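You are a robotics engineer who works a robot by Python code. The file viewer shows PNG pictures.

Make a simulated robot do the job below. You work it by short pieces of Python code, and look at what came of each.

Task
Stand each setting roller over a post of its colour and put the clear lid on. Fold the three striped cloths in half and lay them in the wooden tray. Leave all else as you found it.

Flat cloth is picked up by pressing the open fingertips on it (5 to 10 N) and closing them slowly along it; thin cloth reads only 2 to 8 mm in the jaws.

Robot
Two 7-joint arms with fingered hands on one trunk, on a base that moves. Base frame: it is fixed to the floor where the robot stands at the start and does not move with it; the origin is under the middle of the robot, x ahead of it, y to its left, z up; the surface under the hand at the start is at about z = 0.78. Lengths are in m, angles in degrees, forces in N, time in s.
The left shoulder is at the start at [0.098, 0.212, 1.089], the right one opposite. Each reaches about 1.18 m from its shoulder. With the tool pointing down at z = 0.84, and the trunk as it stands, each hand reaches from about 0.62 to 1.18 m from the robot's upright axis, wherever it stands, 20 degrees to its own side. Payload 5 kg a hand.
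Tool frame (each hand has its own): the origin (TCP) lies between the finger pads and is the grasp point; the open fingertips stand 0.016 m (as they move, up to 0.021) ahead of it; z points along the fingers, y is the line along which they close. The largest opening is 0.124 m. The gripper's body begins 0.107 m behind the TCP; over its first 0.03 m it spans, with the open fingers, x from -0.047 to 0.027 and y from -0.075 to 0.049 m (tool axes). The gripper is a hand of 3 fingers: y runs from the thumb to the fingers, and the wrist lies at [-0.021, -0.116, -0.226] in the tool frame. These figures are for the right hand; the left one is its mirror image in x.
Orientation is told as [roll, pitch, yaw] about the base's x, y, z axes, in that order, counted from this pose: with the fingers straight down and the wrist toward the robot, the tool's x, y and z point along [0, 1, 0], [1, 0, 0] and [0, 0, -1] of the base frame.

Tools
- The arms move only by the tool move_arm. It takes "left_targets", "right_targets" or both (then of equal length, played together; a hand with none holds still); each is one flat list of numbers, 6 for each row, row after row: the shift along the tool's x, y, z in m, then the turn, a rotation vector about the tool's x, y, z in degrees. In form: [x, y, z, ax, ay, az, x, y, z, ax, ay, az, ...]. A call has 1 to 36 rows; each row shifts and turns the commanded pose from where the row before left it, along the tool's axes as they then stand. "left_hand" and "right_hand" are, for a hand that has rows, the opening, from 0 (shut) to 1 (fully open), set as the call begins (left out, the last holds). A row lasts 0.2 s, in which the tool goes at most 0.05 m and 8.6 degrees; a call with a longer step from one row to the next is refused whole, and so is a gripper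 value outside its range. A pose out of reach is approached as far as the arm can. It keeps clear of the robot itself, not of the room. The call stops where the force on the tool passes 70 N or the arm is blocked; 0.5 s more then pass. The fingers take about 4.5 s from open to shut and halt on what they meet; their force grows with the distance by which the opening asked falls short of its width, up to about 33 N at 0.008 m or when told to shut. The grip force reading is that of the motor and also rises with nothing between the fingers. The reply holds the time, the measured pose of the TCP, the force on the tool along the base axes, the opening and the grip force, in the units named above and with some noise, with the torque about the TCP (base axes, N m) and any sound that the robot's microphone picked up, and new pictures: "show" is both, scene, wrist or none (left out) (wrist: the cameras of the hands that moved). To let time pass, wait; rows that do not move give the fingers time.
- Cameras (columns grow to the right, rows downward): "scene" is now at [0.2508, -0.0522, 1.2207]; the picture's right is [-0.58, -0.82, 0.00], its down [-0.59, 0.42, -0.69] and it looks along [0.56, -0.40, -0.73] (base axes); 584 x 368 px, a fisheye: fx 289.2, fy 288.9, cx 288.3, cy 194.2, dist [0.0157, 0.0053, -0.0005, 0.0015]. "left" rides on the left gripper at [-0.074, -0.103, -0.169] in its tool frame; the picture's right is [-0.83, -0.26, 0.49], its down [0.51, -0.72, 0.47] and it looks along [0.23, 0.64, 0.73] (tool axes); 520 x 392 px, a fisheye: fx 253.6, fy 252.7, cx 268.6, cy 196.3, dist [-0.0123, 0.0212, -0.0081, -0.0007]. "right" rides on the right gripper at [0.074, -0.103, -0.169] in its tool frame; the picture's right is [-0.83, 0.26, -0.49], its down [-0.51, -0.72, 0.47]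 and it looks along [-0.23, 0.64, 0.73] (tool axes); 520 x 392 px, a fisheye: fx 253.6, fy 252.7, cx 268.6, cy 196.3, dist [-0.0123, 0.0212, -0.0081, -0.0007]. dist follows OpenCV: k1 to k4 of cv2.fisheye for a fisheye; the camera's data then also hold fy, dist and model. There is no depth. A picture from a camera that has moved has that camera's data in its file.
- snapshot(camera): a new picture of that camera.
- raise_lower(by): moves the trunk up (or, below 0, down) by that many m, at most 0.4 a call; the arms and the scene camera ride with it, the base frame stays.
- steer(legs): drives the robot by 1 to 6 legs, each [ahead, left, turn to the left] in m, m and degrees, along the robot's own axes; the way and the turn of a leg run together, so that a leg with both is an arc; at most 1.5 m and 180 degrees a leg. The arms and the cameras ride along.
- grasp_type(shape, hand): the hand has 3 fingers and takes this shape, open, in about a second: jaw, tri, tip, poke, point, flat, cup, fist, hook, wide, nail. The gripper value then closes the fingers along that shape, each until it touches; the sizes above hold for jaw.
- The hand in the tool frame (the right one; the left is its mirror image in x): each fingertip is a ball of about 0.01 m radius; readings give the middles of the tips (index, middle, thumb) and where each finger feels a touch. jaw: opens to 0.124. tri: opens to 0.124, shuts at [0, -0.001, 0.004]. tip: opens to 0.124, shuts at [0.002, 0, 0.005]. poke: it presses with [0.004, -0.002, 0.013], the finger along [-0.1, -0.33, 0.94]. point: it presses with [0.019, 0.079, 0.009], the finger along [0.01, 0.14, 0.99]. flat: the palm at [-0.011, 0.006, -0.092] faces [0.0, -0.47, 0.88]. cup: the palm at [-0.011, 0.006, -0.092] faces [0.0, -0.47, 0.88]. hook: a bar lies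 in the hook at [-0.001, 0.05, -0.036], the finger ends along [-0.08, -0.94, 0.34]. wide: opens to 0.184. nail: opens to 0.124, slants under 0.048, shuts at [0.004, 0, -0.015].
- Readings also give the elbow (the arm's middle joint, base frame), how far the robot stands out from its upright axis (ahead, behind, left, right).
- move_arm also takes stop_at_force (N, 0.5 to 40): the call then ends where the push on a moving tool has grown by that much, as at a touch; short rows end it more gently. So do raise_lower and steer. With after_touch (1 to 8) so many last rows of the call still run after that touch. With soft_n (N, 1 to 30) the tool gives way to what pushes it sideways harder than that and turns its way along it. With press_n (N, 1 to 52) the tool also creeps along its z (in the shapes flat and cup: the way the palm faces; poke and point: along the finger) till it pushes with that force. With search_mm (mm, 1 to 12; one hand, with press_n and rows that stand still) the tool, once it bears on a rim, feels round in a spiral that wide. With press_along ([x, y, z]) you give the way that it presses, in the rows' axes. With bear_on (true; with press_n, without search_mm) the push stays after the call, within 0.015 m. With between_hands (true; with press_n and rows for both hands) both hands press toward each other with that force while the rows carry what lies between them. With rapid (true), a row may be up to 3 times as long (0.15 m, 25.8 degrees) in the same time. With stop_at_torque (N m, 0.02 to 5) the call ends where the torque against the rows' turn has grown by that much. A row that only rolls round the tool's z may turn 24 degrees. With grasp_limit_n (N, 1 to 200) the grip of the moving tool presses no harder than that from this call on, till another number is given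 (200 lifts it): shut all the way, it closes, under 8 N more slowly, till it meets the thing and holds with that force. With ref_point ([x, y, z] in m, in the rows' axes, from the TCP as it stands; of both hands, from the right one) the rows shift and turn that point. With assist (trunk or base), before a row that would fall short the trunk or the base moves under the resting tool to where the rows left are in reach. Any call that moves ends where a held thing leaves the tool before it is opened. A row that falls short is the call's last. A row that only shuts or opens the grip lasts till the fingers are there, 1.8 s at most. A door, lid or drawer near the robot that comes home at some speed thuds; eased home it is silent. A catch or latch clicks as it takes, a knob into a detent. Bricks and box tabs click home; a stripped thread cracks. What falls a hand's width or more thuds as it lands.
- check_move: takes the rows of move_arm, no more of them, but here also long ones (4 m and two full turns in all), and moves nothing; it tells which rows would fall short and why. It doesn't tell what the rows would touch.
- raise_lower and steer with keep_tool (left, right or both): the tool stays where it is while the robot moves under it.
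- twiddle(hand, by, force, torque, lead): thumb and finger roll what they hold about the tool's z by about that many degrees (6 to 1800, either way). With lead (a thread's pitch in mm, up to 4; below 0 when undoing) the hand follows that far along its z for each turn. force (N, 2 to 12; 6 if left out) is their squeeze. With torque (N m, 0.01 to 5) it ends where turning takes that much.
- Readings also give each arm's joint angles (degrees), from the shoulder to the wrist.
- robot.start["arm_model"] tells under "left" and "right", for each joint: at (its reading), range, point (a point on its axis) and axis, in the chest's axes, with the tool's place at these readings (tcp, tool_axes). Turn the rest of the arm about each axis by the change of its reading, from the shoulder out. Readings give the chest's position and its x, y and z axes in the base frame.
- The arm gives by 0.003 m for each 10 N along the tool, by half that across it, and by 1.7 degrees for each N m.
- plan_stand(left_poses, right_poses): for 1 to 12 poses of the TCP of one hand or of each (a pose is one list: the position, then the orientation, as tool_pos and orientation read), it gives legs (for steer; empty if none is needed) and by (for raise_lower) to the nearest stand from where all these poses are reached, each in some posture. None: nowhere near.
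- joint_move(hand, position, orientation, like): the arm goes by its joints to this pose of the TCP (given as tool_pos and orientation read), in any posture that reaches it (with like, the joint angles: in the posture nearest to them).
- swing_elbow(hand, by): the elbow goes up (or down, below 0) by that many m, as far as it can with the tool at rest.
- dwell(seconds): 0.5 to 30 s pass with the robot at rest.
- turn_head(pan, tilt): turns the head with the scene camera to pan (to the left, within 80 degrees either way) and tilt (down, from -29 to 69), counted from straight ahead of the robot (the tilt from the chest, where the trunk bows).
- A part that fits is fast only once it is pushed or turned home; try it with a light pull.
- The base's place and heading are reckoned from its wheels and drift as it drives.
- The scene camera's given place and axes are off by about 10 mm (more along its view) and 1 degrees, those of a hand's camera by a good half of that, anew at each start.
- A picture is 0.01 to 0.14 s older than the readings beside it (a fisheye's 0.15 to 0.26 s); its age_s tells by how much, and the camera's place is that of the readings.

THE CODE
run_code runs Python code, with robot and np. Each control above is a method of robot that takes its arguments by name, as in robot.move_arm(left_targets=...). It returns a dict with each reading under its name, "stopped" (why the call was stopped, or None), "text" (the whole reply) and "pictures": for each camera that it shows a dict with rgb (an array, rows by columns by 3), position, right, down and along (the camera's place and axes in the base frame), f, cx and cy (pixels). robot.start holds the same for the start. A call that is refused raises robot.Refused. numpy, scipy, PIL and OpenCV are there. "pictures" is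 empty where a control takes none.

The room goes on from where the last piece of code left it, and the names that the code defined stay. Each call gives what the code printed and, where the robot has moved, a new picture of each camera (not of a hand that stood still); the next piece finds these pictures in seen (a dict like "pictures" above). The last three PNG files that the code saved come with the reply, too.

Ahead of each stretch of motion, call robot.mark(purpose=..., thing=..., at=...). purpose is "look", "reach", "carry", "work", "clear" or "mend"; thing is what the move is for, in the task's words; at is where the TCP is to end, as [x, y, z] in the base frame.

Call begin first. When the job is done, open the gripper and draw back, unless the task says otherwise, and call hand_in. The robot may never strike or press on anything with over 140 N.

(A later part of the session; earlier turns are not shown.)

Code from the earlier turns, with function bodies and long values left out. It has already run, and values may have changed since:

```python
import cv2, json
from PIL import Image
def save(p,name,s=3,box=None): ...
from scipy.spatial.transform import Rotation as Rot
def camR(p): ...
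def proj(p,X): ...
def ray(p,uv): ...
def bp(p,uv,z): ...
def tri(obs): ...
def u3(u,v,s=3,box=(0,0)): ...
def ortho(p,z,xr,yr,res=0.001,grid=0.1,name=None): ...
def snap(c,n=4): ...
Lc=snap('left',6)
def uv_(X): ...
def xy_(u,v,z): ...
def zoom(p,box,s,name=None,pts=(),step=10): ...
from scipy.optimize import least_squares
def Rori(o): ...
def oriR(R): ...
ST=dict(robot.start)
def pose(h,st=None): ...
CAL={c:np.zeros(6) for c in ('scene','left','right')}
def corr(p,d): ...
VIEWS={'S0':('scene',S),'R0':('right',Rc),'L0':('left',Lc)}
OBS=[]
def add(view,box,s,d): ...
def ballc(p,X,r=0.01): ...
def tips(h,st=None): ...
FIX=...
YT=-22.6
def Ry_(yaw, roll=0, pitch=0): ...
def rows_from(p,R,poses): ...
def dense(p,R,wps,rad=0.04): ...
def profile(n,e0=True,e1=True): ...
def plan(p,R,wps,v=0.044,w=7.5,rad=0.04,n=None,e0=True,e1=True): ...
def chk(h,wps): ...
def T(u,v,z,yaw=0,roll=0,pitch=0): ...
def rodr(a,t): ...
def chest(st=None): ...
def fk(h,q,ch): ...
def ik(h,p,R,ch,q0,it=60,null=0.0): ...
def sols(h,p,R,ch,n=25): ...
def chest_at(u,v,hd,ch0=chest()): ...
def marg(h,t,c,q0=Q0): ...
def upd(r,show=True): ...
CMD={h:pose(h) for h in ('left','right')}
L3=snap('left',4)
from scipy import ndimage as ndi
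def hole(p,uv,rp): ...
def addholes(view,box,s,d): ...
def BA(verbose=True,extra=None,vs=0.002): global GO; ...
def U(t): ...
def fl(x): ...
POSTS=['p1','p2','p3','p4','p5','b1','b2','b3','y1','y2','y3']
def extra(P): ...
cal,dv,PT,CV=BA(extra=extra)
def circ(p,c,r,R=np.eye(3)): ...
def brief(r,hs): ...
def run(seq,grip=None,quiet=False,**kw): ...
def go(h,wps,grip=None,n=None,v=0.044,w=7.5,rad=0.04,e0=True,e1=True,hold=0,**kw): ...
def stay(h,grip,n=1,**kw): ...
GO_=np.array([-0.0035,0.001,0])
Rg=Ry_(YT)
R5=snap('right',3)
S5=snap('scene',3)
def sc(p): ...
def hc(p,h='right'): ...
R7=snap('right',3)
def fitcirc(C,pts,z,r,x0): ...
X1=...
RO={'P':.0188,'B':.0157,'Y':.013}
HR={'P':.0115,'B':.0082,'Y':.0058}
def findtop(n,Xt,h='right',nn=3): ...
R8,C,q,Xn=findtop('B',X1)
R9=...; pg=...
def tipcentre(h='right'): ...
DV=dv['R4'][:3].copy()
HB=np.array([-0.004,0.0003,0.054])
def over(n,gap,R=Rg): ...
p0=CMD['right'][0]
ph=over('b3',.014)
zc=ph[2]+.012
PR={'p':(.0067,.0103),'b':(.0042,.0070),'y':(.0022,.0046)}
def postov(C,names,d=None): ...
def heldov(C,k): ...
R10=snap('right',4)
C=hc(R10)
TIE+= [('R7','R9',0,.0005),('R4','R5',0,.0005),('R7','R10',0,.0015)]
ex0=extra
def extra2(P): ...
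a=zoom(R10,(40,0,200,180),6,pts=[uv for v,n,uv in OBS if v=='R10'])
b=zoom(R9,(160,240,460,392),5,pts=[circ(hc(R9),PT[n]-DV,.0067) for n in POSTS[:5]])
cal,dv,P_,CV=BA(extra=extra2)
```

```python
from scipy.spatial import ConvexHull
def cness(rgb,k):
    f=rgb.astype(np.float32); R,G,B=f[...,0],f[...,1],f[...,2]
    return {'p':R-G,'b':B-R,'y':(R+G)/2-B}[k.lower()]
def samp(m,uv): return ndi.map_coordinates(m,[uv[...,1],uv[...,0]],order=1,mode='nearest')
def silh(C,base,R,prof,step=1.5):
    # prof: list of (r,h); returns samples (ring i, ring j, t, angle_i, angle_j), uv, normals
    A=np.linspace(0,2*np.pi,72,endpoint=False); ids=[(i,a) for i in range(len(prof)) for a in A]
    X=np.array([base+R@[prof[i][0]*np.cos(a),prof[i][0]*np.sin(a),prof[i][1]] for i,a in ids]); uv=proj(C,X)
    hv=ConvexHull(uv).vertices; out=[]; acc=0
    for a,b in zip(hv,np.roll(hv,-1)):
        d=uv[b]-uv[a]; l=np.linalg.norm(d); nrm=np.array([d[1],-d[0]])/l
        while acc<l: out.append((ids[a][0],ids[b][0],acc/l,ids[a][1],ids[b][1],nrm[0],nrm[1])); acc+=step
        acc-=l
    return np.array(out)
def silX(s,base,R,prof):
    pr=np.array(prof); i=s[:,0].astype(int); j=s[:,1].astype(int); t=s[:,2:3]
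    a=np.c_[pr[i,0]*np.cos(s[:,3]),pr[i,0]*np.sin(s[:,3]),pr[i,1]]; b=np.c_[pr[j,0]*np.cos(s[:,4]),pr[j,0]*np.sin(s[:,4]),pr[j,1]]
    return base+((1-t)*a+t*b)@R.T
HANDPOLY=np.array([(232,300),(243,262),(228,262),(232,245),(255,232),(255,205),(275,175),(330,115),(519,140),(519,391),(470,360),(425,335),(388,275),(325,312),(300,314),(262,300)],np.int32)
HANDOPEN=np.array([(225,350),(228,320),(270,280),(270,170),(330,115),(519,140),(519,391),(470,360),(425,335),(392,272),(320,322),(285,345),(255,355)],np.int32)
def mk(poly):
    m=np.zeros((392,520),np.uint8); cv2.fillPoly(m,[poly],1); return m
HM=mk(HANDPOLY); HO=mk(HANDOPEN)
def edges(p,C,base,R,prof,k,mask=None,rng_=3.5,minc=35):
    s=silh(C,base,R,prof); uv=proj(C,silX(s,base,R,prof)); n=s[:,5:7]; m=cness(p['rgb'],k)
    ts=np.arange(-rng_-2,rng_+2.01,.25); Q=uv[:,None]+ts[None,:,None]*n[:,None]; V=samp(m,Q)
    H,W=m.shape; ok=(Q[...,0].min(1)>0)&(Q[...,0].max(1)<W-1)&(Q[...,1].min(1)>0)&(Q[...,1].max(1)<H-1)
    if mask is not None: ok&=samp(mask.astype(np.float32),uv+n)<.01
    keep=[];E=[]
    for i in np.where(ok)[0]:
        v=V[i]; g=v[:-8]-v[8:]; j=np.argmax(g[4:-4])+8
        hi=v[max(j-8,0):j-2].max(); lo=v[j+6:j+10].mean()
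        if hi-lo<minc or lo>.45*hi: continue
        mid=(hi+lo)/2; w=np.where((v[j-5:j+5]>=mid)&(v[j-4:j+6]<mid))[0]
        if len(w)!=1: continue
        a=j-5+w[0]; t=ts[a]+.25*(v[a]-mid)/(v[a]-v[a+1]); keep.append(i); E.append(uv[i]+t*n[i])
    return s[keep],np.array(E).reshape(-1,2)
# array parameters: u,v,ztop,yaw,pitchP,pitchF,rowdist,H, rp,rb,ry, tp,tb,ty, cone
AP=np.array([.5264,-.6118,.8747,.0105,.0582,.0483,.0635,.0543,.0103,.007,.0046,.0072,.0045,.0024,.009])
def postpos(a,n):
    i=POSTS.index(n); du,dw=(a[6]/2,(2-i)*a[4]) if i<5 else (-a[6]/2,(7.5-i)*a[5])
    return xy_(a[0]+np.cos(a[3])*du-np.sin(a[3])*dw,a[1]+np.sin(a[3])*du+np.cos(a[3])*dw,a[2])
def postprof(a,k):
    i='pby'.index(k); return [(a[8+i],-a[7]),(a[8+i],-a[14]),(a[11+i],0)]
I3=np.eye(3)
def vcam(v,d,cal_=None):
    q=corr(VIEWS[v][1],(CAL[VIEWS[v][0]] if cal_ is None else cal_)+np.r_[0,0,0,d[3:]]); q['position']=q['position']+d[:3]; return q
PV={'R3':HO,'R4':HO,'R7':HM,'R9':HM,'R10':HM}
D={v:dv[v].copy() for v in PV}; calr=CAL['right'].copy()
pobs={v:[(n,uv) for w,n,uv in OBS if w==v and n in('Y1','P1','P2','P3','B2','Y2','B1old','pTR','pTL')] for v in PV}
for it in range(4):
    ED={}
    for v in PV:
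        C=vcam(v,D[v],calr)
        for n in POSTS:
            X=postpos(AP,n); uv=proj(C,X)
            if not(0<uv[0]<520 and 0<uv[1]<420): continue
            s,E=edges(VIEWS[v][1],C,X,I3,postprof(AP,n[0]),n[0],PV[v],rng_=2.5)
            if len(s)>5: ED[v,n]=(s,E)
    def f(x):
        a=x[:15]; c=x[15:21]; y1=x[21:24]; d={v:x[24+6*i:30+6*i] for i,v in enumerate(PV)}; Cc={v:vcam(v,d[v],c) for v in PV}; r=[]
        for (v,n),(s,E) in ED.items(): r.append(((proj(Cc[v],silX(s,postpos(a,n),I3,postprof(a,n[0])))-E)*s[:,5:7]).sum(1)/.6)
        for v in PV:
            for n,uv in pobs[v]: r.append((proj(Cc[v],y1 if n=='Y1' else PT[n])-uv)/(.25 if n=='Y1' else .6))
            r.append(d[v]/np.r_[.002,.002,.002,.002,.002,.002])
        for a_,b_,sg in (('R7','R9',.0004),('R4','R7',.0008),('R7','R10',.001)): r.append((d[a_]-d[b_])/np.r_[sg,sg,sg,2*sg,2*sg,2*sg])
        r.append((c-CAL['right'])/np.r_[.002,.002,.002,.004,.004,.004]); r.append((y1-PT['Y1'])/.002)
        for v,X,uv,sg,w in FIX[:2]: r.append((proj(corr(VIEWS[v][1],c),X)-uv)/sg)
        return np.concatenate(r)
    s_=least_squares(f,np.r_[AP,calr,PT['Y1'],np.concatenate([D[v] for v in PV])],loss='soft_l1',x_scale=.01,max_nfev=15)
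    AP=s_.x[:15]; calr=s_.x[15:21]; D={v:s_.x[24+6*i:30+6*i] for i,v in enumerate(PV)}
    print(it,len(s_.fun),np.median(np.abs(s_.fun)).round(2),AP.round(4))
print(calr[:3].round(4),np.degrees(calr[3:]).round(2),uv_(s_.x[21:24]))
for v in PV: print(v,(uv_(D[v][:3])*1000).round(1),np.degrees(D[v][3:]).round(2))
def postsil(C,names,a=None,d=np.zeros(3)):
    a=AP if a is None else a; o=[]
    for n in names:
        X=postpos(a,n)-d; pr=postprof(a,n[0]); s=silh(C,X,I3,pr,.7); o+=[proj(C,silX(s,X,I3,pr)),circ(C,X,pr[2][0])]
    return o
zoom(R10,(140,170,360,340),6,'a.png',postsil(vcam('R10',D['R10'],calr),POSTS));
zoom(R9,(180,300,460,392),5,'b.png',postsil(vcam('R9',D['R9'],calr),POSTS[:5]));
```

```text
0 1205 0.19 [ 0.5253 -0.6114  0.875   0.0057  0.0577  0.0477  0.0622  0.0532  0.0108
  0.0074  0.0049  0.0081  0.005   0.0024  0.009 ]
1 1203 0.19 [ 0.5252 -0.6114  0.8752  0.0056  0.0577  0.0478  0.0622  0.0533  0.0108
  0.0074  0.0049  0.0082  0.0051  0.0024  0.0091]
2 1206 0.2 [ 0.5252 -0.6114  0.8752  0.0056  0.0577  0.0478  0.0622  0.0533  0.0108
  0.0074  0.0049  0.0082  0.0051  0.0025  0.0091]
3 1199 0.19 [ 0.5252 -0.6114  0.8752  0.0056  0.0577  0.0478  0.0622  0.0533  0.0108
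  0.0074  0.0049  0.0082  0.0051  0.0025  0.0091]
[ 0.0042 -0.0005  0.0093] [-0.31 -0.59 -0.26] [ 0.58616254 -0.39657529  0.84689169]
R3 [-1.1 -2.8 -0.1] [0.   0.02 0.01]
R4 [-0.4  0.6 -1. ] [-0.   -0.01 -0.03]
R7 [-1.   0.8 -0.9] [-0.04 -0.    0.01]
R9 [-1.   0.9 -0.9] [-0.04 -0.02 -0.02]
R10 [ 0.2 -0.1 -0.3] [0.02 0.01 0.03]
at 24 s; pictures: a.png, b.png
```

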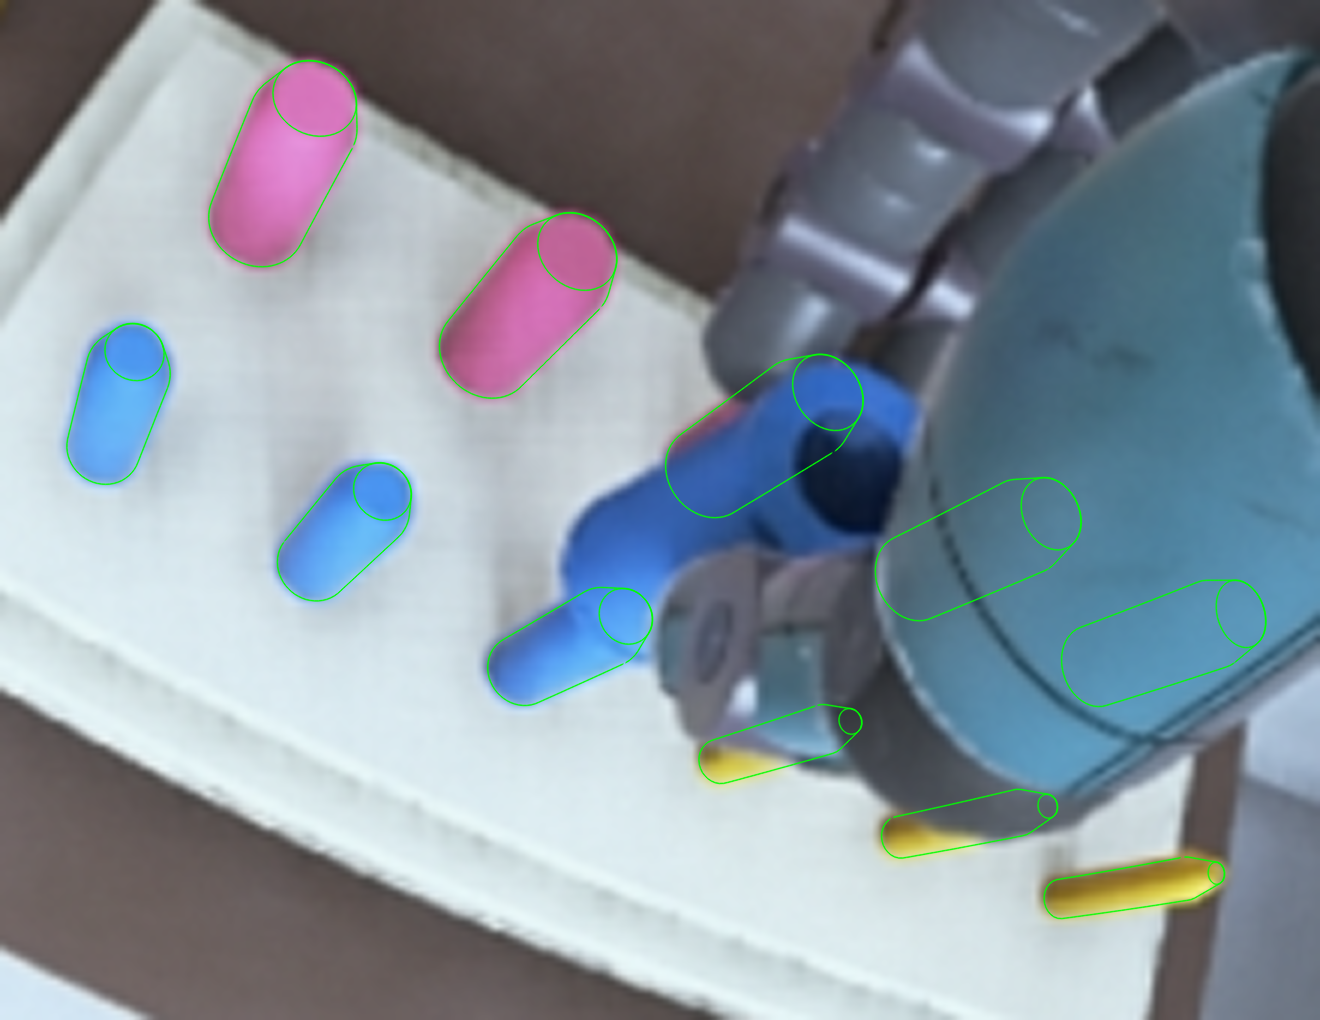

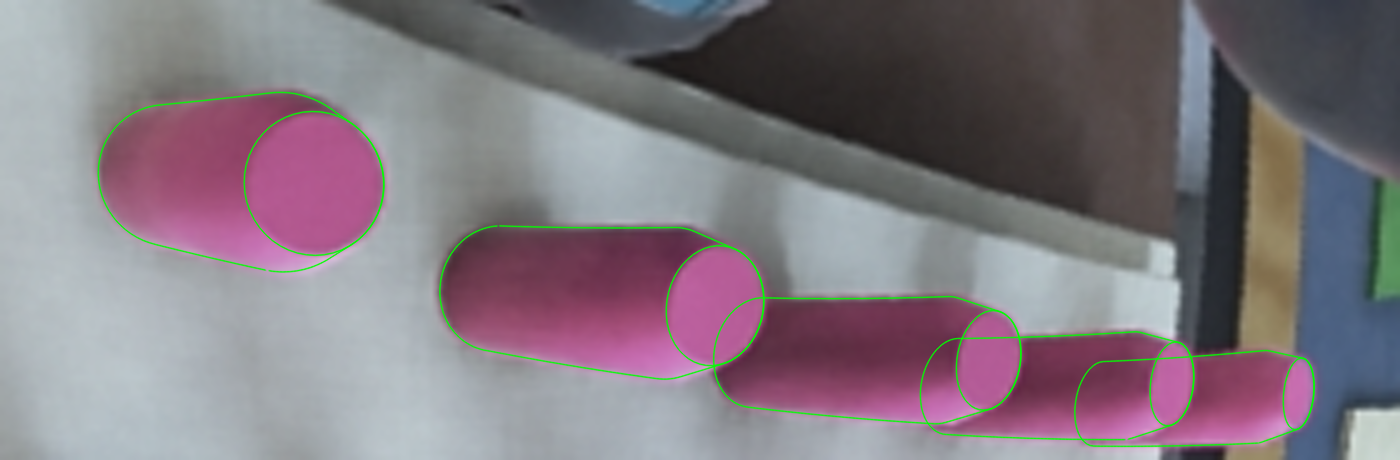

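```python
CAL['right']=calr
for n in POSTS: PT[n]=postpos(AP,n)
def rolprof(rb,rf,H): return [(rf,-H),(rf,0),(rb,-H+.005),(rb,-.005)]
def rolsamples(p,C,top,R,k,rb,rf,H,mask=None,rng_=3):
    s1,E1=edges(p,C,top,R,[(rf,-H),(rf,0)],k,mask,rng_,25); m=s1[:,0]==s1[:,1]; s1,E1=s1[m],E1[m]
    s2,E2=edges(p,C,top,R,[(rb,-H),(rb,0)],k,mask,rng_,25); m=(s2[:,0]!=s2[:,1])&(s2[:,2]>.2)&(s2[:,2]<.8); s2,E2=s2[m],E2[m]; s2[:,:2]+=2
    return np.vstack([s1,s2]),np.vstack([E1,E2])
def rprof(rb,rf,H): return [(rf,-H),(rf,0),(rb,-H),(rb,0)]
def fitshape(vs,X,k,x0):
    x=np.r_[X,x0]
    for it in range(3):
        ed=[(C,)+rolsamples(p,C,x[:3],I3,k,*x[3:],mask=m) for p,C,m in vs]
        f=lambda x:np.concatenate([((proj(C,silX(s,x[:3],I3,rprof(*x[3:])))-E)*s[:,5:7]).sum(1) for C,s,E in ed]+[[(x[2]-.847)/.001]])
        s_=least_squares(f,x,loss='soft_l1',f_scale=.4,x_scale=.01); x=s_.x
    print(k,uv_(x[:3]).round(4),x[3:].round(4),len(s_.fun),np.median(np.abs(s_.fun)).round(2)); return x
vv=lambda v:(VIEWS[v][1],vcam(v,D[v]),PV[v])
fitshape([vv('R4'),vv('R7'),vv('R9'),vv('R10'),vv('R3')],PT['Y1'],'y',[.012,.013,.063])
fitshape([vv('R4')],PT['B1old'],'b',[.015,.0157,.063])
fitshape([vv('R4')],PT['P1'],'p',[.018,.0188,.063])
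fitshape([(L3,CV['L3'],None)],PT['P2'],'p',[.018,.0188,.063])
fitshape([(Lc,CV['L0'],None)],PT['P3'],'p',[.018,.0188,.063]);
```

```text
y [ 0.5862 -0.3965  0.8472] [0.0118 0.0125 0.0637] 318 0.15
b [ 0.6701 -0.4213  0.847 ] [0.0149 0.0156 0.0635] 66 0.09
p [ 0.7741 -0.0655  0.847 ] [0.0184 0.0188 0.065 ] 57 0.08
p [ 0.87   -0.0697  0.847 ] [0.0185 0.0189 0.0642] 55 0.04
p [0.7239 0.194  0.847 ] [0.0188 0.0188 0.0613] 58 0.09
at 24 s; pictures: none, as the robot has not moved
```

```python
RS={'p':(.0184,.0190,.064),'b':(.0149,.0156,.064),'y':(.0118,.0125,.064)}
def thumbmask():
    dy=(-ST['right_fingertips'][2][1]-.0231)*900
    return mk(np.array([(246,278+dy),(248,268+dy),(256,259+dy),(268,257+dy),(283,257),(287,240),(300,205),(330,170),(519,140),(519,391),(470,360),(425,335),(388,275),(325,312),(300,314),(262,305),(250,292+dy)],np.int32))
def axisR(d):
    z=d/np.linalg.norm(d); x=np.cross([0,1.,0],z); x/=np.linalg.norm(x); return np.c_[x,np.cross(z,x),z]
def heldfit(p,C,k,ztop):
    P,R=pose('right'); c,_=tipcentre(); x=np.r_[c,c,ztop]; H=RS[k][2]; m=thumbmask()
    def geo(x):
        top=P+R@[x[0],x[1],x[4]]; foot=P+R@[x[2],x[3],x[4]+H]; return top,axisR(top-foot)
    for it in range(3):
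        s,E=rolsamples(p,C,*geo(x),k,*RS[k],mask=m,rng_=4 if it==0 else 2.5)
        def f(x):
            g=x[:2]+(x[2:4]-x[:2])*(.004-x[4])/H
            return np.r_[((proj(C,silX(s,*geo(x),rprof(*RS[k])))-E)*s[:,5:7]).sum(1)/.5,(g-c)/.0006,(x[4]-ztop)/.0007,(x[2:4]-x[:2])/.006]
        s_=least_squares(f,x,loss='soft_l1',x_scale=.01); x=s_.x
    return x,geo(x),E,np.median(np.abs(s_.fun))
def arrayfit(p,C,names,d0):
    d=np.array(d0,float)
    for it in range(3):
        ed=[]
        for n in names:
            s,E=edges(p,C,PT[n]-d,I3,postprof(AP,n[0]),n[0],HM,rng_=4 if it==0 else 2)
            if len(s)>5: ed.append((n,s,E))
        f=lambda d:np.concatenate([((proj(C,silX(s,PT[n]-d,I3,postprof(AP,n[0])))-E)*s[:,5:7]).sum(1)/.6 for n,s,E in ed]+[(d-d0)/[.003,.003,.001]])
        s_=least_squares(f,d,loss='soft_l1',x_scale=.01); d=s_.x
    return d,len(s_.fun),np.median(np.abs(s_.fun))
FREE=list(POSTS); DV=D['R10'][:3].copy()
def measure(n,ztop,p=None,name='a.png'):
    global DV
    p=p or snap('right',3); C=hc(p); k=n[0]
    x,g,E,res=heldfit(p,C,k,ztop); d,cnt,res2=arrayfit(p,C,FREE,DV)
    P,R=pose('right'); foot=P+R@[x[2],x[3],x[4]+.064]; err=PT[n]-d-foot
    print('held top',(x[:2]*1e3).round(1),'foot',(x[2:4]*1e3).round(1),'z',round(x[4]*1e3,1),'n',len(E),round(res,2),'| array d(uv)',(uv_(d)*1e3).round(1),cnt,round(res2,2),'| post-foot uvz mm',(uv_(err)*1e3).round(1))
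    o=postsil(C,FREE,d=d)+[circ(C,g[0],RS[k][1],g[1]),circ(C,g[0],HR[k.upper()],g[1]),circ(C,foot,RS[k][1],g[1])]
    zoom(p,(170,190,340,330),6,name,o)
    return dict(x=x,d=d,err=err,axis=g[1][:,2],ok=len(E)>25 and res<.6 and res2<.6 and cnt>15)
M=measure('b3',-.009,R10); print(M['axis'])
```

```text
held top [-4.5 -1.6] foot [-4.5  1.3] z -8.6 n 44 0.26 | array d(uv) [ 0.2  0.  -0.2] 295 0.2 | post-foot uvz mm [ -0.3  -4.1 -19.4]
[-0.03949678  0.01310695  0.99913373]
at 24 s; pictures: a.png
```

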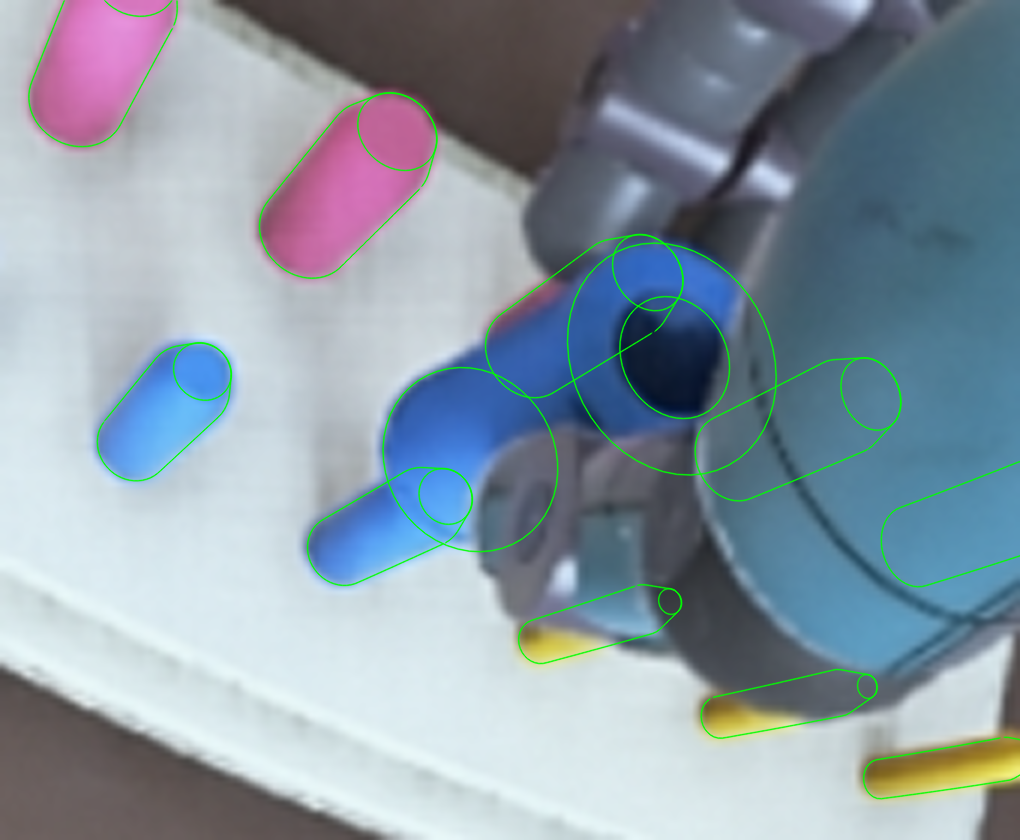

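```python
def insert(n,M,short=.0015,fs=4,kt=.7):
    P,R=pose('right'); x=M['x']; ft=np.array([x[2],x[3],x[4]+.064])
    a=M['axis']; w=np.cross(a,[0,0,1.]); Rn=Rot.from_rotvec(kt*w).as_matrix()@CMD['right'][1]
    # keep the present offset between command and measured pose
    Rm=Rot.from_rotvec(kt*w).as_matrix()@R
    off=CMD['right'][0]-P; off[2]=0
    pt=PT[n]-M['d']-Rm@ft+off
    gap=-M['err'][2]
    w1=pt+[0,0,min(.006,gap*.5)]; pe=pt+[0,0,-AP[7]+short]
    ps=plan(*CMD['right'],[(w1,Rn)],n=3,e1=False)+plan(w1,Rn,[(pe,Rn)],v=.01,e0=False)
    r=run({'right':ps},stop_at_force=fs)
    P,R=pose('right'); left=(P+R@ft)[2]-(PT[n][2]-M['d'][2]-AP[7]); print('foot above deck mm',round(left*1e3,1))
    return left
left=insert('b3',M)
p=snap('right',2); zoom(p,(150,170,400,370),5,'a.png',postsil(hc(p),POSTS,d=M['d']));
```

```text
t=27.5 stopped=None
 right uvz=[ 0.4945 -0.5835  0.8798] ori=[ 0.   1.9 -0.1] F=[0.1, -0.2, 0.0] w=0.0235 gf=6.5 q=[ 89 105 -61  95 104 -48 -11] cmd-meas=[-0.2  0.  -0.8]
  | right_touch: [[0.0049, 0.0119, 0.0059], [-0.0109, 0.0134, 0.0052], [-0.0008, -0.0151, 0.0027]]
  | right joints allow a turn about the tool's z of: [110.0, -100.0]
foot above deck mm 2.4
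at 28 s; pictures: scene, right, a.png
```

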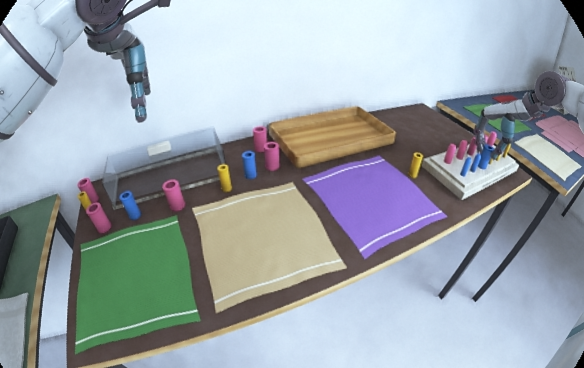

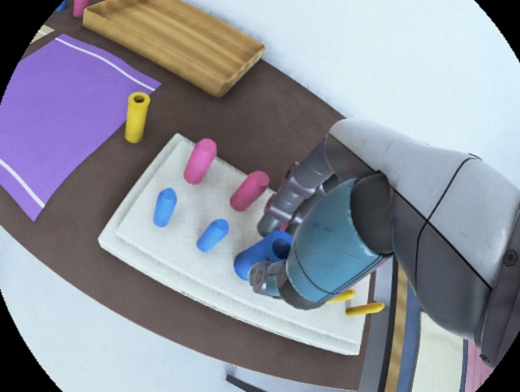

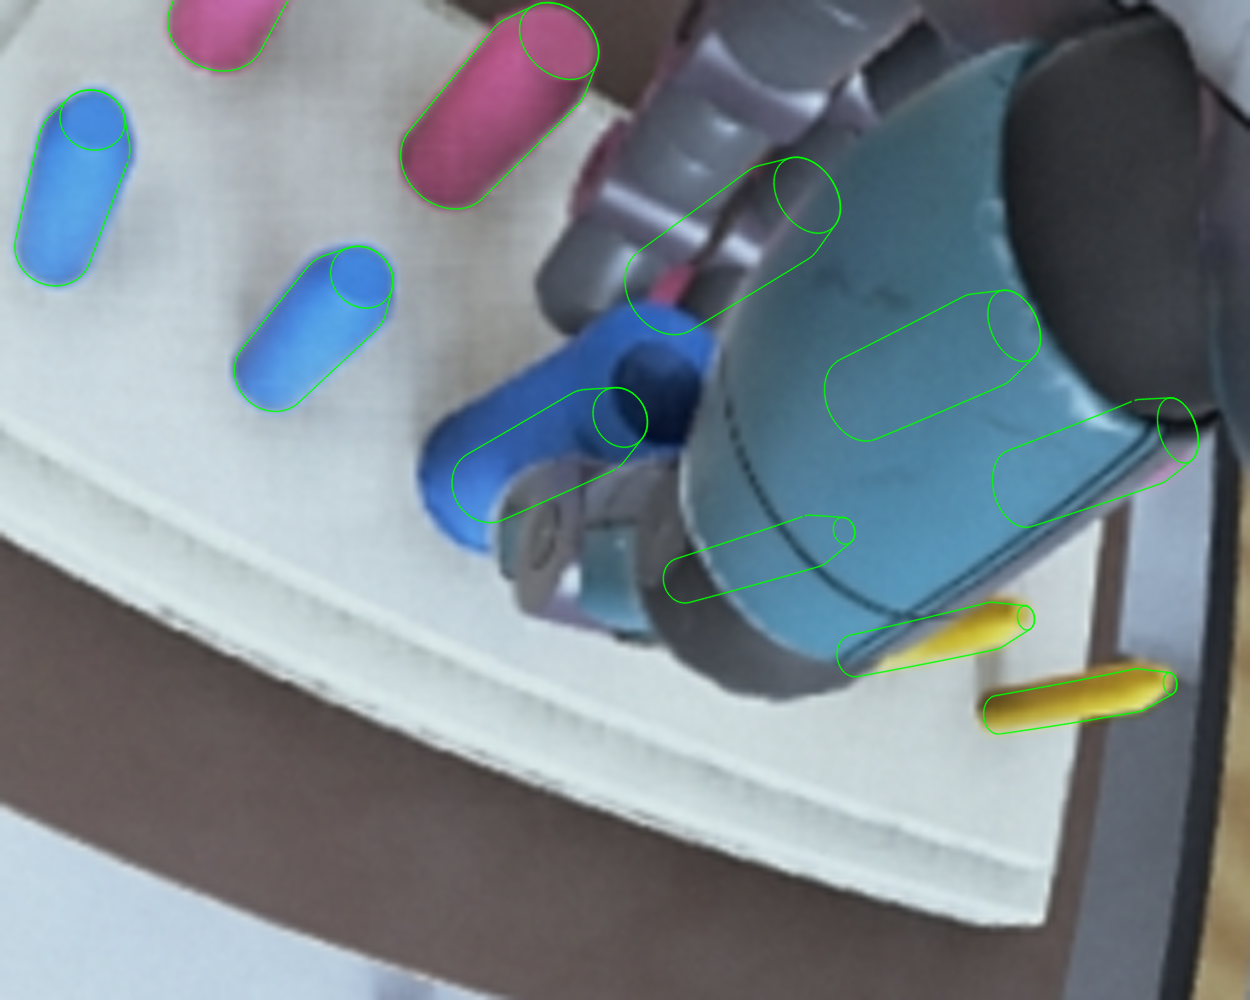

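```python
for z in(-.012,-.009,-.006,-.003):
    x,g,E,res=heldfit(p,hc(p),'b',z); print(z,(x*1e3).round(1),len(E),round(res,3))
VIEWS['R11']=('right',p)
ZC=.925
def release(n):
    FREE.remove(n); P=CMD['right'][0]
    robot.mark(purpose='clear',thing='setting roller on its post',at=fl(np.r_[P[:2],ZC]))
    stay('right',(ST['right_grip_width']+.010)/.124,quiet=True)
OPEN={'P':.052,'B':.046,'Y':.041}
COL={'p':'pink','b':'blue','y':'yellow'}
DR=np.array([-.0005,.001,-.001])
GO_=np.array([-0.0038,0.0003,0])
def approach(n,yaw=0,via=(),left=None,**kw):
    global RG,XT
    RG=Ry_(YT+yaw); XT=PT[n]-DR; pg=XT-RG@GO_+[0,0,-.008]; P,R=CMD['right']
    robot.mark(purpose='reach',thing=COL[n[0].lower()]+' setting roller',at=fl(pg))
    wps=[(np.r_[P[:2],ZC+.01],R,.02)]+list(via)+[(np.r_[pg[:2],ZC],RG,.035),(pg+[0,0,.034],RG)]
    ps=plan(P,R,wps); seq={'right':ps}
    if left: seq['left']=plan(*CMD['left'],left,n=len(ps))
    return run(seq,{'right':OPEN[n[0]]/.124},**kw)
def locate(n,name='b.png'):
    p,C,q,Xn=findtop(n,XT); k=n[0].lower()
    if Xn is not None:
        x=Xn.copy()
        for it in range(2):
            s,E=rolsamples(p,C,x,I3,k,*RS[k],mask=HM2,rng_=2.5)
            f=lambda x:np.r_[((proj(C,silX(s,x,I3,rprof(*RS[k])))-E)*s[:,5:7]).sum(1)/.6,(proj(C,x)-q)/.3,(x[2]-XT[2])/.001]
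            s_=least_squares(f,x,loss='soft_l1',x_scale=.01); x=s_.x
        print('located',n,'shift uvz mm',(uv_(x-XT)*1e3).round(1),len(E),np.median(np.abs(s_.fun)).round(2)); Xn=x
    else: print('not found')
    X=XT if Xn is None else Xn
    zoom(p,(190,200,330,320),4,name,[circ(C,X,RS[k][1]),circ(C,X,HR[n[0]]),circ(C,X-[0,0,.064],RS[k][1])])
    return Xn if Xn is not None and np.linalg.norm(Xn-XT)<.006 else None
HM2=mk(np.array([(240,300),(243,275),(255,268),(283,268),(287,240),(300,205),(330,170),(519,140),(519,391),(470,360),(425,335),(388,275),(325,322),(262,322)],np.int32))
def grasp(Xn,depth=.008,lim=8):
    global ZTOP
    pg=Xn-RG@GO_+[0,0,-depth]; off=CMD['right'][0]-pose('right')[0]; off[2]=0
    go('right',[(pg+off+[0,0,.02],RG,.01),(pg+off,RG)],n=4,quiet=True)
    r=stay('right',0.0,grasp_limit_n=lim); ZTOP=pose('right')[0][2]-Xn[2]
    return len(r.get('right_touch') or [])>=2
def carry(n,via=(),gap=.014,zc=None,yaw=0):
    c,_=tipcentre(); hb=np.r_[c,ZTOP+.064]; Rp=Ry_(YT+yaw); ph=PT[n]-DV+[0,0,gap]-Rp@hb; zc=zc or .887+.014+hb[2]; P,R=CMD['right']
    robot.mark(purpose='carry',thing='%s setting roller to a %s post'%(COL[n[0]],COL[n[0]]),at=fl(ph-[0,0,gap+.052]))
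    return go('right',[(np.r_[P[:2],zc],R,.025)]+list(via)+[(np.r_[ph[:2],zc],Rp,.012),(ph,Rp)],v=.04)
release('b3'); approach('Y1'); Xn=locate('Y1')
```

```text
-0.012 [-3.7 -2.3 -4.4  1.6 -9.7] 51 0.313
-0.009 [-4.1 -1.6 -4.6  2.  -8.6] 52 0.223
-0.006 [-4.7 -0.4 -5.1  2.7 -6.9] 52 0.294
-0.003 [-4.9  0.  -5.2  2.9 -6.3] 52 0.371
t=31.0 stopped=None
 right uvz=[ 0.5873 -0.3927  0.8744] ori=[0.1 0.4 0.2] F=[0.1, -0.2, 0.0] w=0.0398 gf=0.0 q=[ 85  92 -48 109  79 -55  22] cmd-meas=[-0.6 -0.5 -0.2]
  | right joints allow a turn about the tool's z of: [90.0, -180.0]
located Y1 shift uvz mm [ 0.5  0.6 -1.9] 57 0.17
at 31 s; pictures: scene, right, b.png
```

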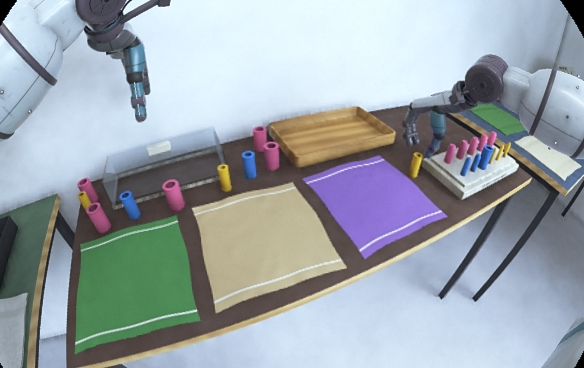

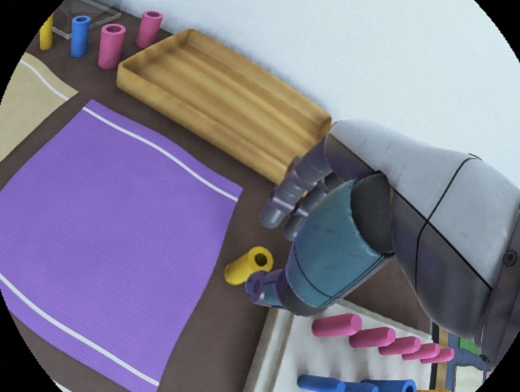

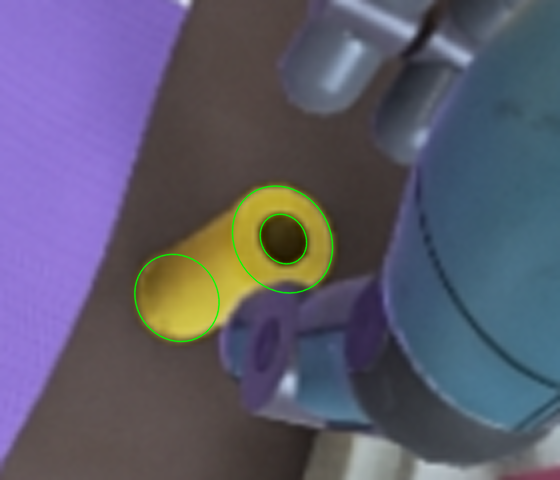

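```python
if grasp(Xn):
    print('ZTOP',ZTOP); carry('y3'); M=measure('y3',ZTOP)
```

```text
t=34.0 stopped=None
 right uvz=[ 0.5871 -0.3927  0.8386] ori=[0.1 0.4 0.2] F=[0.3, -0.1, 0.2] w=0.0168 gf=7.8 q=[ 82  92 -50 109  77 -51  23] cmd-meas=[-0.2 -0.7 -0.4]
  | left_mean force: [0.01, -0.11, 0.02]
  | right_mean force: [0.26, -0.03, 0.29]
  | right_touch: [[0.0023, 0.0115, 0.0053], [-0.0102, 0.0113, 0.0057], [-0.0014, -0.011, 0.0037]]
  | right joints allow a turn about the tool's z of: [90.0, -180.0]
ZTOP -0.0076259398952785995
t=37.3 stopped=None
 right uvz=[ 0.4937 -0.7269  0.9465] ori=[ 0.   0.4 -0.1] F=[0.1, -0.3, 0.3] w=0.0160 gf=7.7 q=[ 91  97 -50  68 110 -64 -30] cmd-meas=[ 0.2  0.3 -0.6]
  | right_touch: [[0.0032, 0.0117, 0.0053], [-0.0096, 0.011, 0.0052], [-0.0011, -0.0109, 0.0041]]
  | right joints allow a turn about the tool's z of: [120.0, -60.0]
held top [-5.5  3.5] foot [-5.2  1. ] z -8.3 n 39 0.17 | array d(uv) [0.8 1.8 0.6] 493 0.3 | post-foot uvz mm [ -0.3  -0.6 -16.2]
at 37 s; pictures: scene, right, a.png
```

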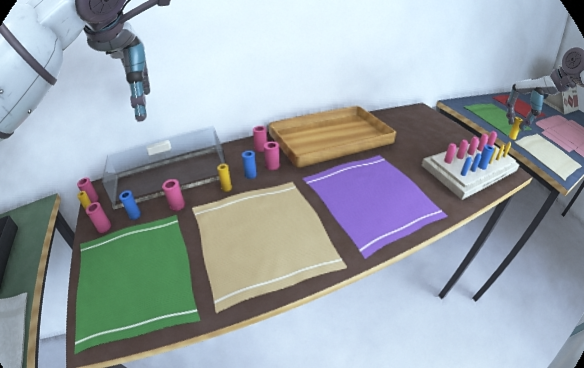

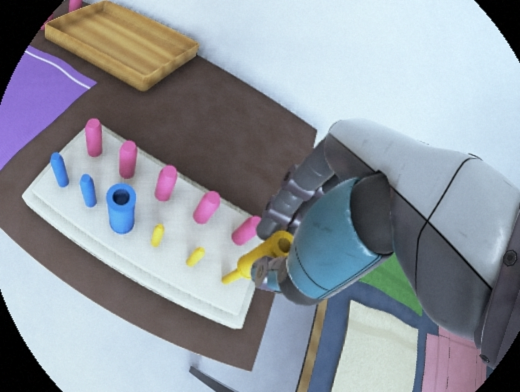

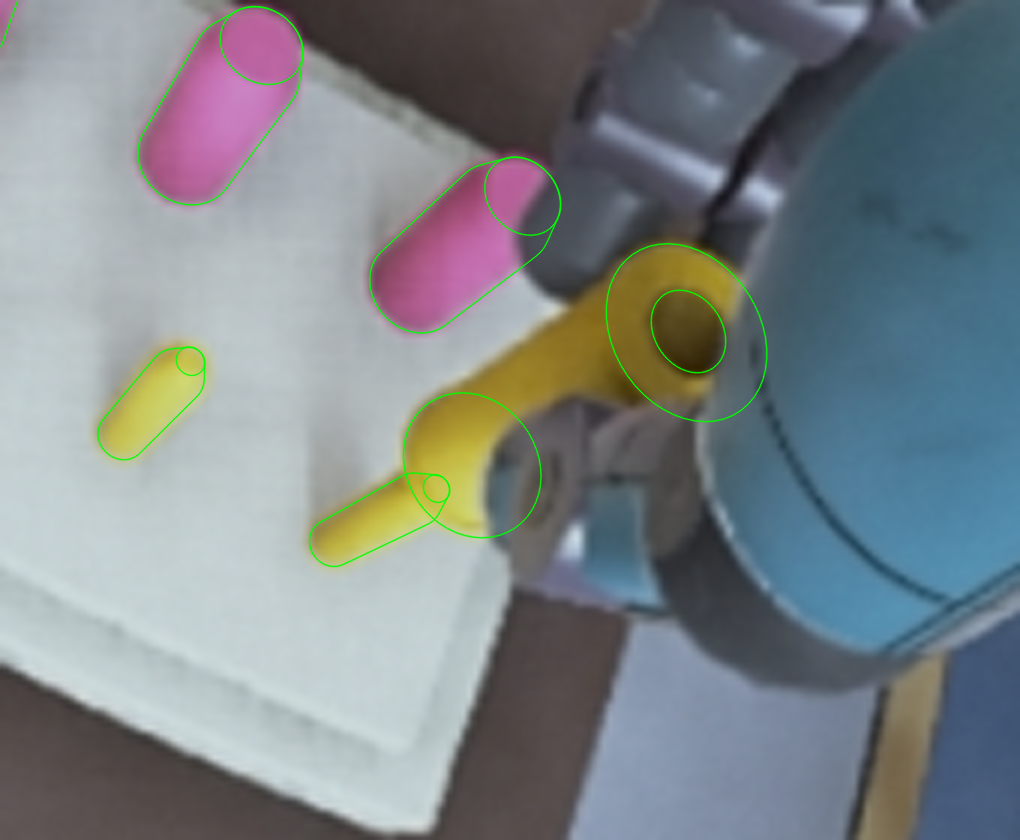

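```python
left=insert('y3',M)
if left<.006:
    release('y3')
    r=approach('P1',yaw=12,left=[T(.60,.70,1.05,0)]); Xn=locate('P1')
```

```text
t=40.6 stopped=None
 right uvz=[ 0.4926 -0.7266  0.8799] ori=[ 0.  -1.5 -0.1] F=[0.9, -0.7, 0.2] w=0.0160 gf=7.9 q=[ 89  99 -59  71 118 -52 -35] cmd-meas=[-1.1  0.  -1.5]
  | right_touch: [[0.0024, 0.0118, 0.0053], [-0.0099, 0.0106, 0.0052], [-0.0014, -0.0117, 0.0036]]
  | right joints allow a turn about the tool's z of: [130.0, -70.0]
foot above deck mm 3.0
t=46.5 stopped=None
 right uvz=[ 0.7715 -0.0637  0.8741] ori=[ 0.1  0.3 12.3] F=[0.4, -0.1, 0.0] w=0.0493 gf=0.1 q=[101  48 -54 100  58 -77  30] cmd-meas=[ 0.3 -0.9  0.6]
 left uvz=[0.5995 0.6992 1.0501] ori=[-0.1 -0.1 -0.2] F=[-0.1, -0.1, -0.1] w=0.1237 gf=0.0 q=[112  83 -51 108  81 -80  23] cmd-meas=[ 0.8  0.6 -0.1]
  | left joints allow a turn about the tool's z of: [110.0, -60.0]
  | right joints allow a turn about the tool's z of: [150.0, -180.0]
located P1 shift uvz mm [ 2.9  0.7 -0.9] 78 0.21
at 47 s; pictures: scene, right, left, b.png
```

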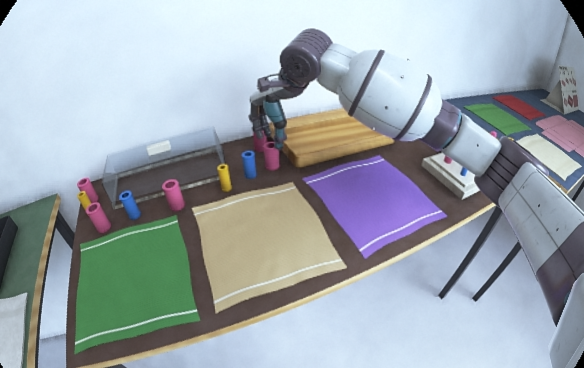

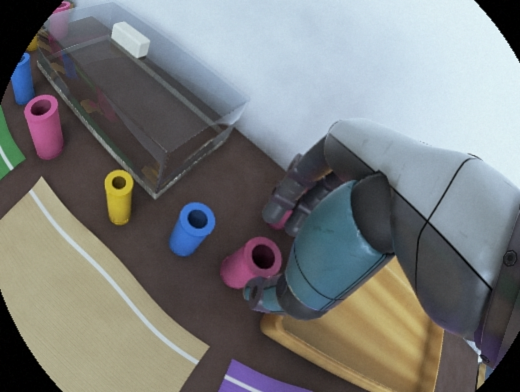

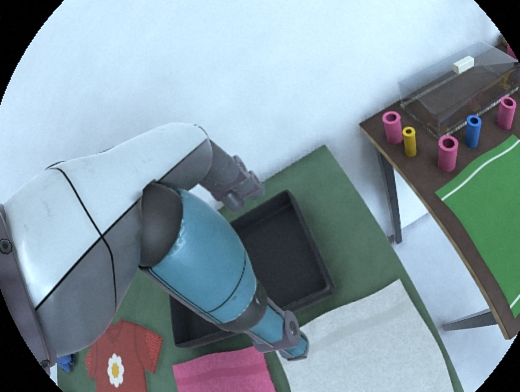

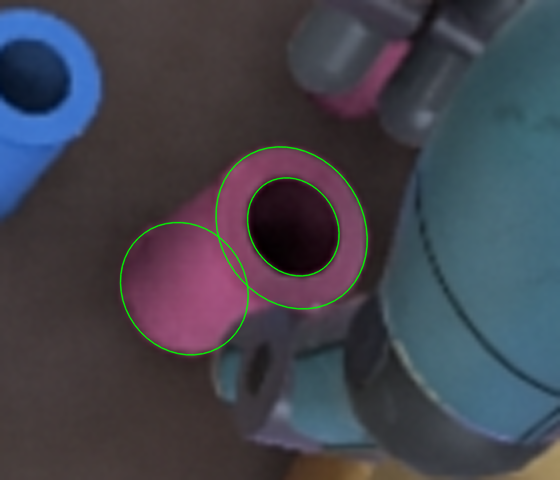

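```python
print('wall',uv_(bp(CV['S0'],u3(140,884),0)).round(3),uv_(bp(CV['L0'],u3(810,855),0)).round(3),uv_(bp(CV['L3'],u3(620,1036),0)).round(3),uv_(bp(CV['S3'],u3(160,1008),0)).round(3))
print('table back',uv_(bp(CV['L0'],u3(845,630),.783)).round(3),uv_(bp(CV['R0'],u3(1247,1037),.783)).round(3))
P_,R_=np.array([0.4566,-0.6405,0.8793]),Rg; C5=sc(S5)
o=[]
for y in (.04,.05,.06,.07): o.append(proj(C5,[P_+R_@[.008,y,z] for z in np.linspace(-.12,.02,8)]))
zoom(S5,(375,70,445,150),10,'c.png',o)
if grasp(Xn):
    print('ZTOP',ZTOP); carry('p5'); M=measure('p5',ZTOP)
```

```text
wall [0.954 1.297 0.   ] [0.952 0.937 0.   ] [0.951 1.19  0.   ] [0.959 1.143 0.   ]
table back [0.947 0.475 0.783] [ 0.953 -0.815  0.783]
t=49.2 stopped=None
 right uvz=[ 0.7746 -0.064   0.8391] ori=[ 0.1  0.3 12.2] F=[0.2, -0.1, 0.3] w=0.0288 gf=8.2 q=[ 99  48 -56  99  56 -74  31] cmd-meas=[ 0.7 -0.8  0.7]
  | left_mean force: [-0.06, -0.11, -0.06]
  | right_mean force: [0.21, -0.08, 0.4]
  | right_touch: [[0.0061, 0.0177, 0.0049], [-0.0128, 0.0155, 0.005], [-0.0023, -0.0194, 0.004]]
  | right joints allow a turn about the tool's z of: [150.0, -180.0]
ZTOP -0.008702903441454635
t=54.1 stopped=None
 right uvz=[ 0.5573 -0.7225  0.9459] ori=[-0.2  0.5  0.1] F=[-0.1, -0.5, -0.4] w=0.0290 gf=7.9 q=[ 89  87 -38  61  97 -70 -28] cmd-meas=[-0.3 -0.1 -1.1]
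  | right_touch: [[0.0059, 0.0157, 0.0054], [-0.0132, 0.0148, 0.0045], [-0.0025, -0.019, 0.0028]]
  | right joints allow a turn about the tool's z of: [120.0, -40.0]
held top [-3.9  0.3] foot [-4.4  0.3] z -10.2 n 50 0.26 | array d(uv) [ 0.1  1.4 -0.6] 456 0.36 | post-foot uvz mm [ -0.3  -1.  -16.4]
at 54 s; pictures: scene, right, c.png, a.png
```

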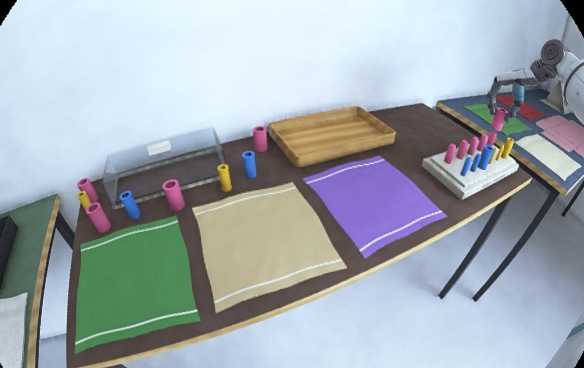

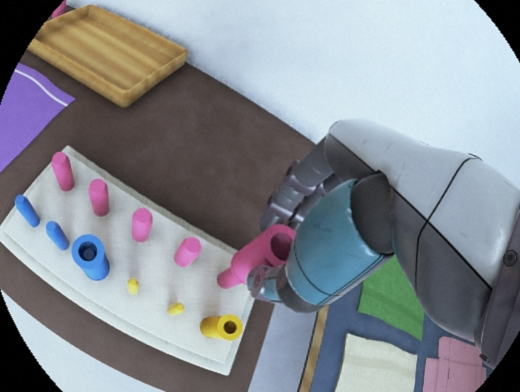

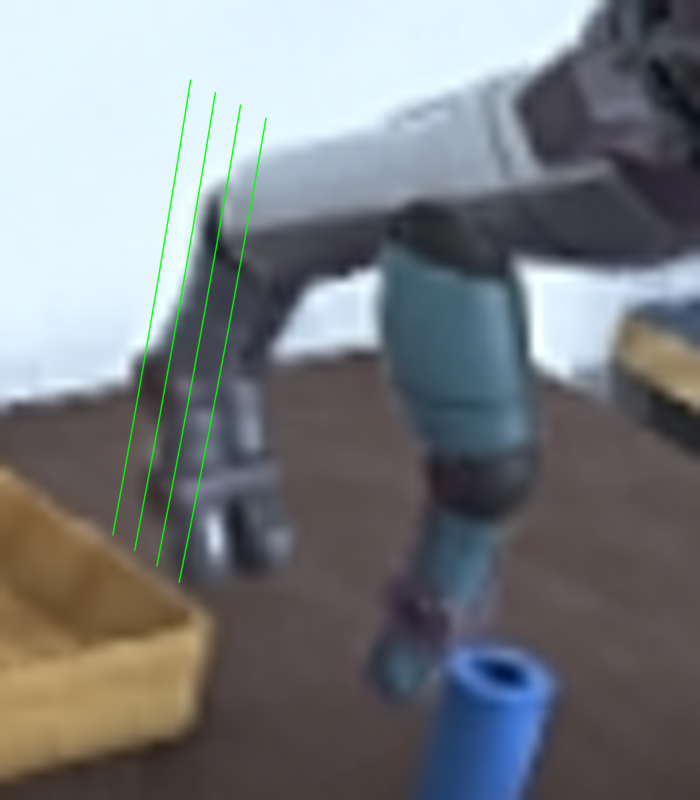

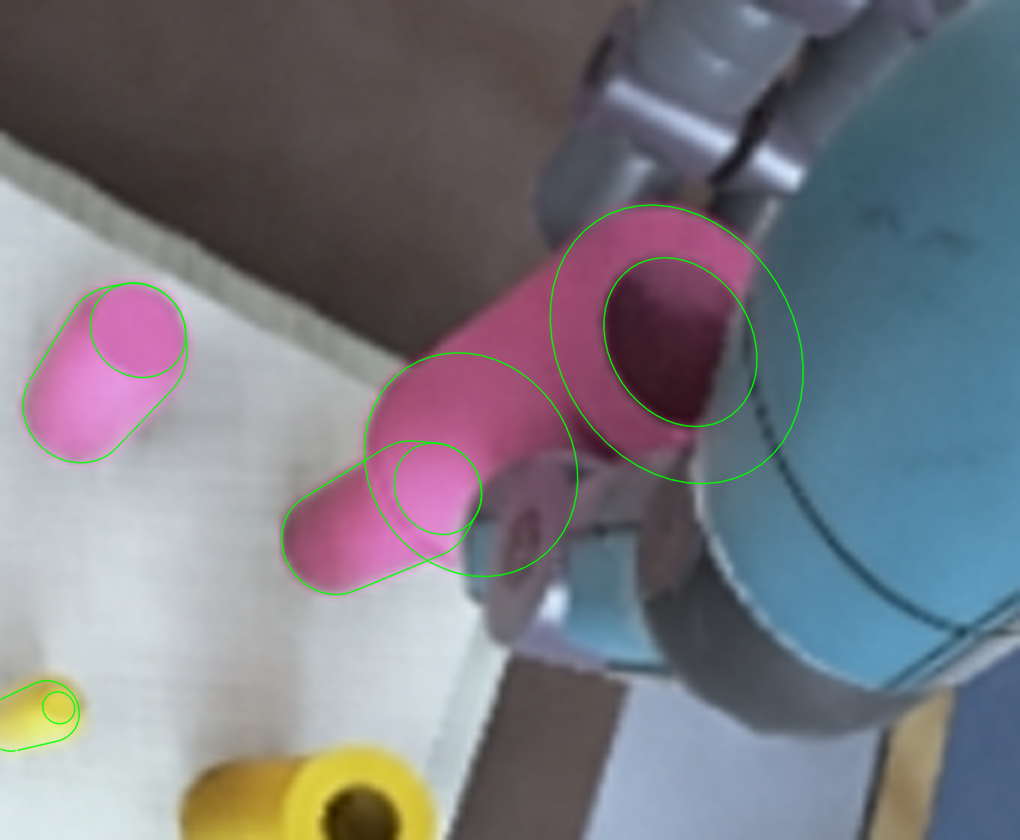

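```python
left=insert('p5',M)
if left<.006:
    release('p5'); OPEN['P']=.05; DR=np.array([-.002,.001,0])
    r=approach('P2',yaw=10); Xn=locate('P2')
```

```text
t=57.4 stopped=None
 right uvz=[ 0.5569 -0.7246  0.8788] ori=[0.4 0.  0.1] F=[0.5, -0.2, -0.2] w=0.0285 gf=8.0 q=[ 82  88 -41  62 106 -61 -31] cmd-meas=[-0.3  0.6 -1. ]
  | right_touch: [[0.0067, 0.0155, 0.0052], [-0.0129, 0.0162, 0.005], [-0.0016, -0.0192, 0.0042]]
  | right joints allow a turn about the tool's z of: [170.0, -40.0]
foot above deck mm 2.5
t=63.3 stopped=None
 right uvz=[ 0.8703 -0.0646  0.8731] ori=[-0.1  0.2  9.9] F=[0.1, 0.0, 0.0] w=0.0455 gf=0.1 q=[104  38 -52  81  53 -76  23] cmd-meas=[-0.3 -0.7  0.4]
  | right joints allow a turn about the tool's z of: [140.0, -100.0]
located P2 shift uvz mm [2.2 0.1 1.4] 70 0.21
at 63 s; pictures: scene, right, b.png
```

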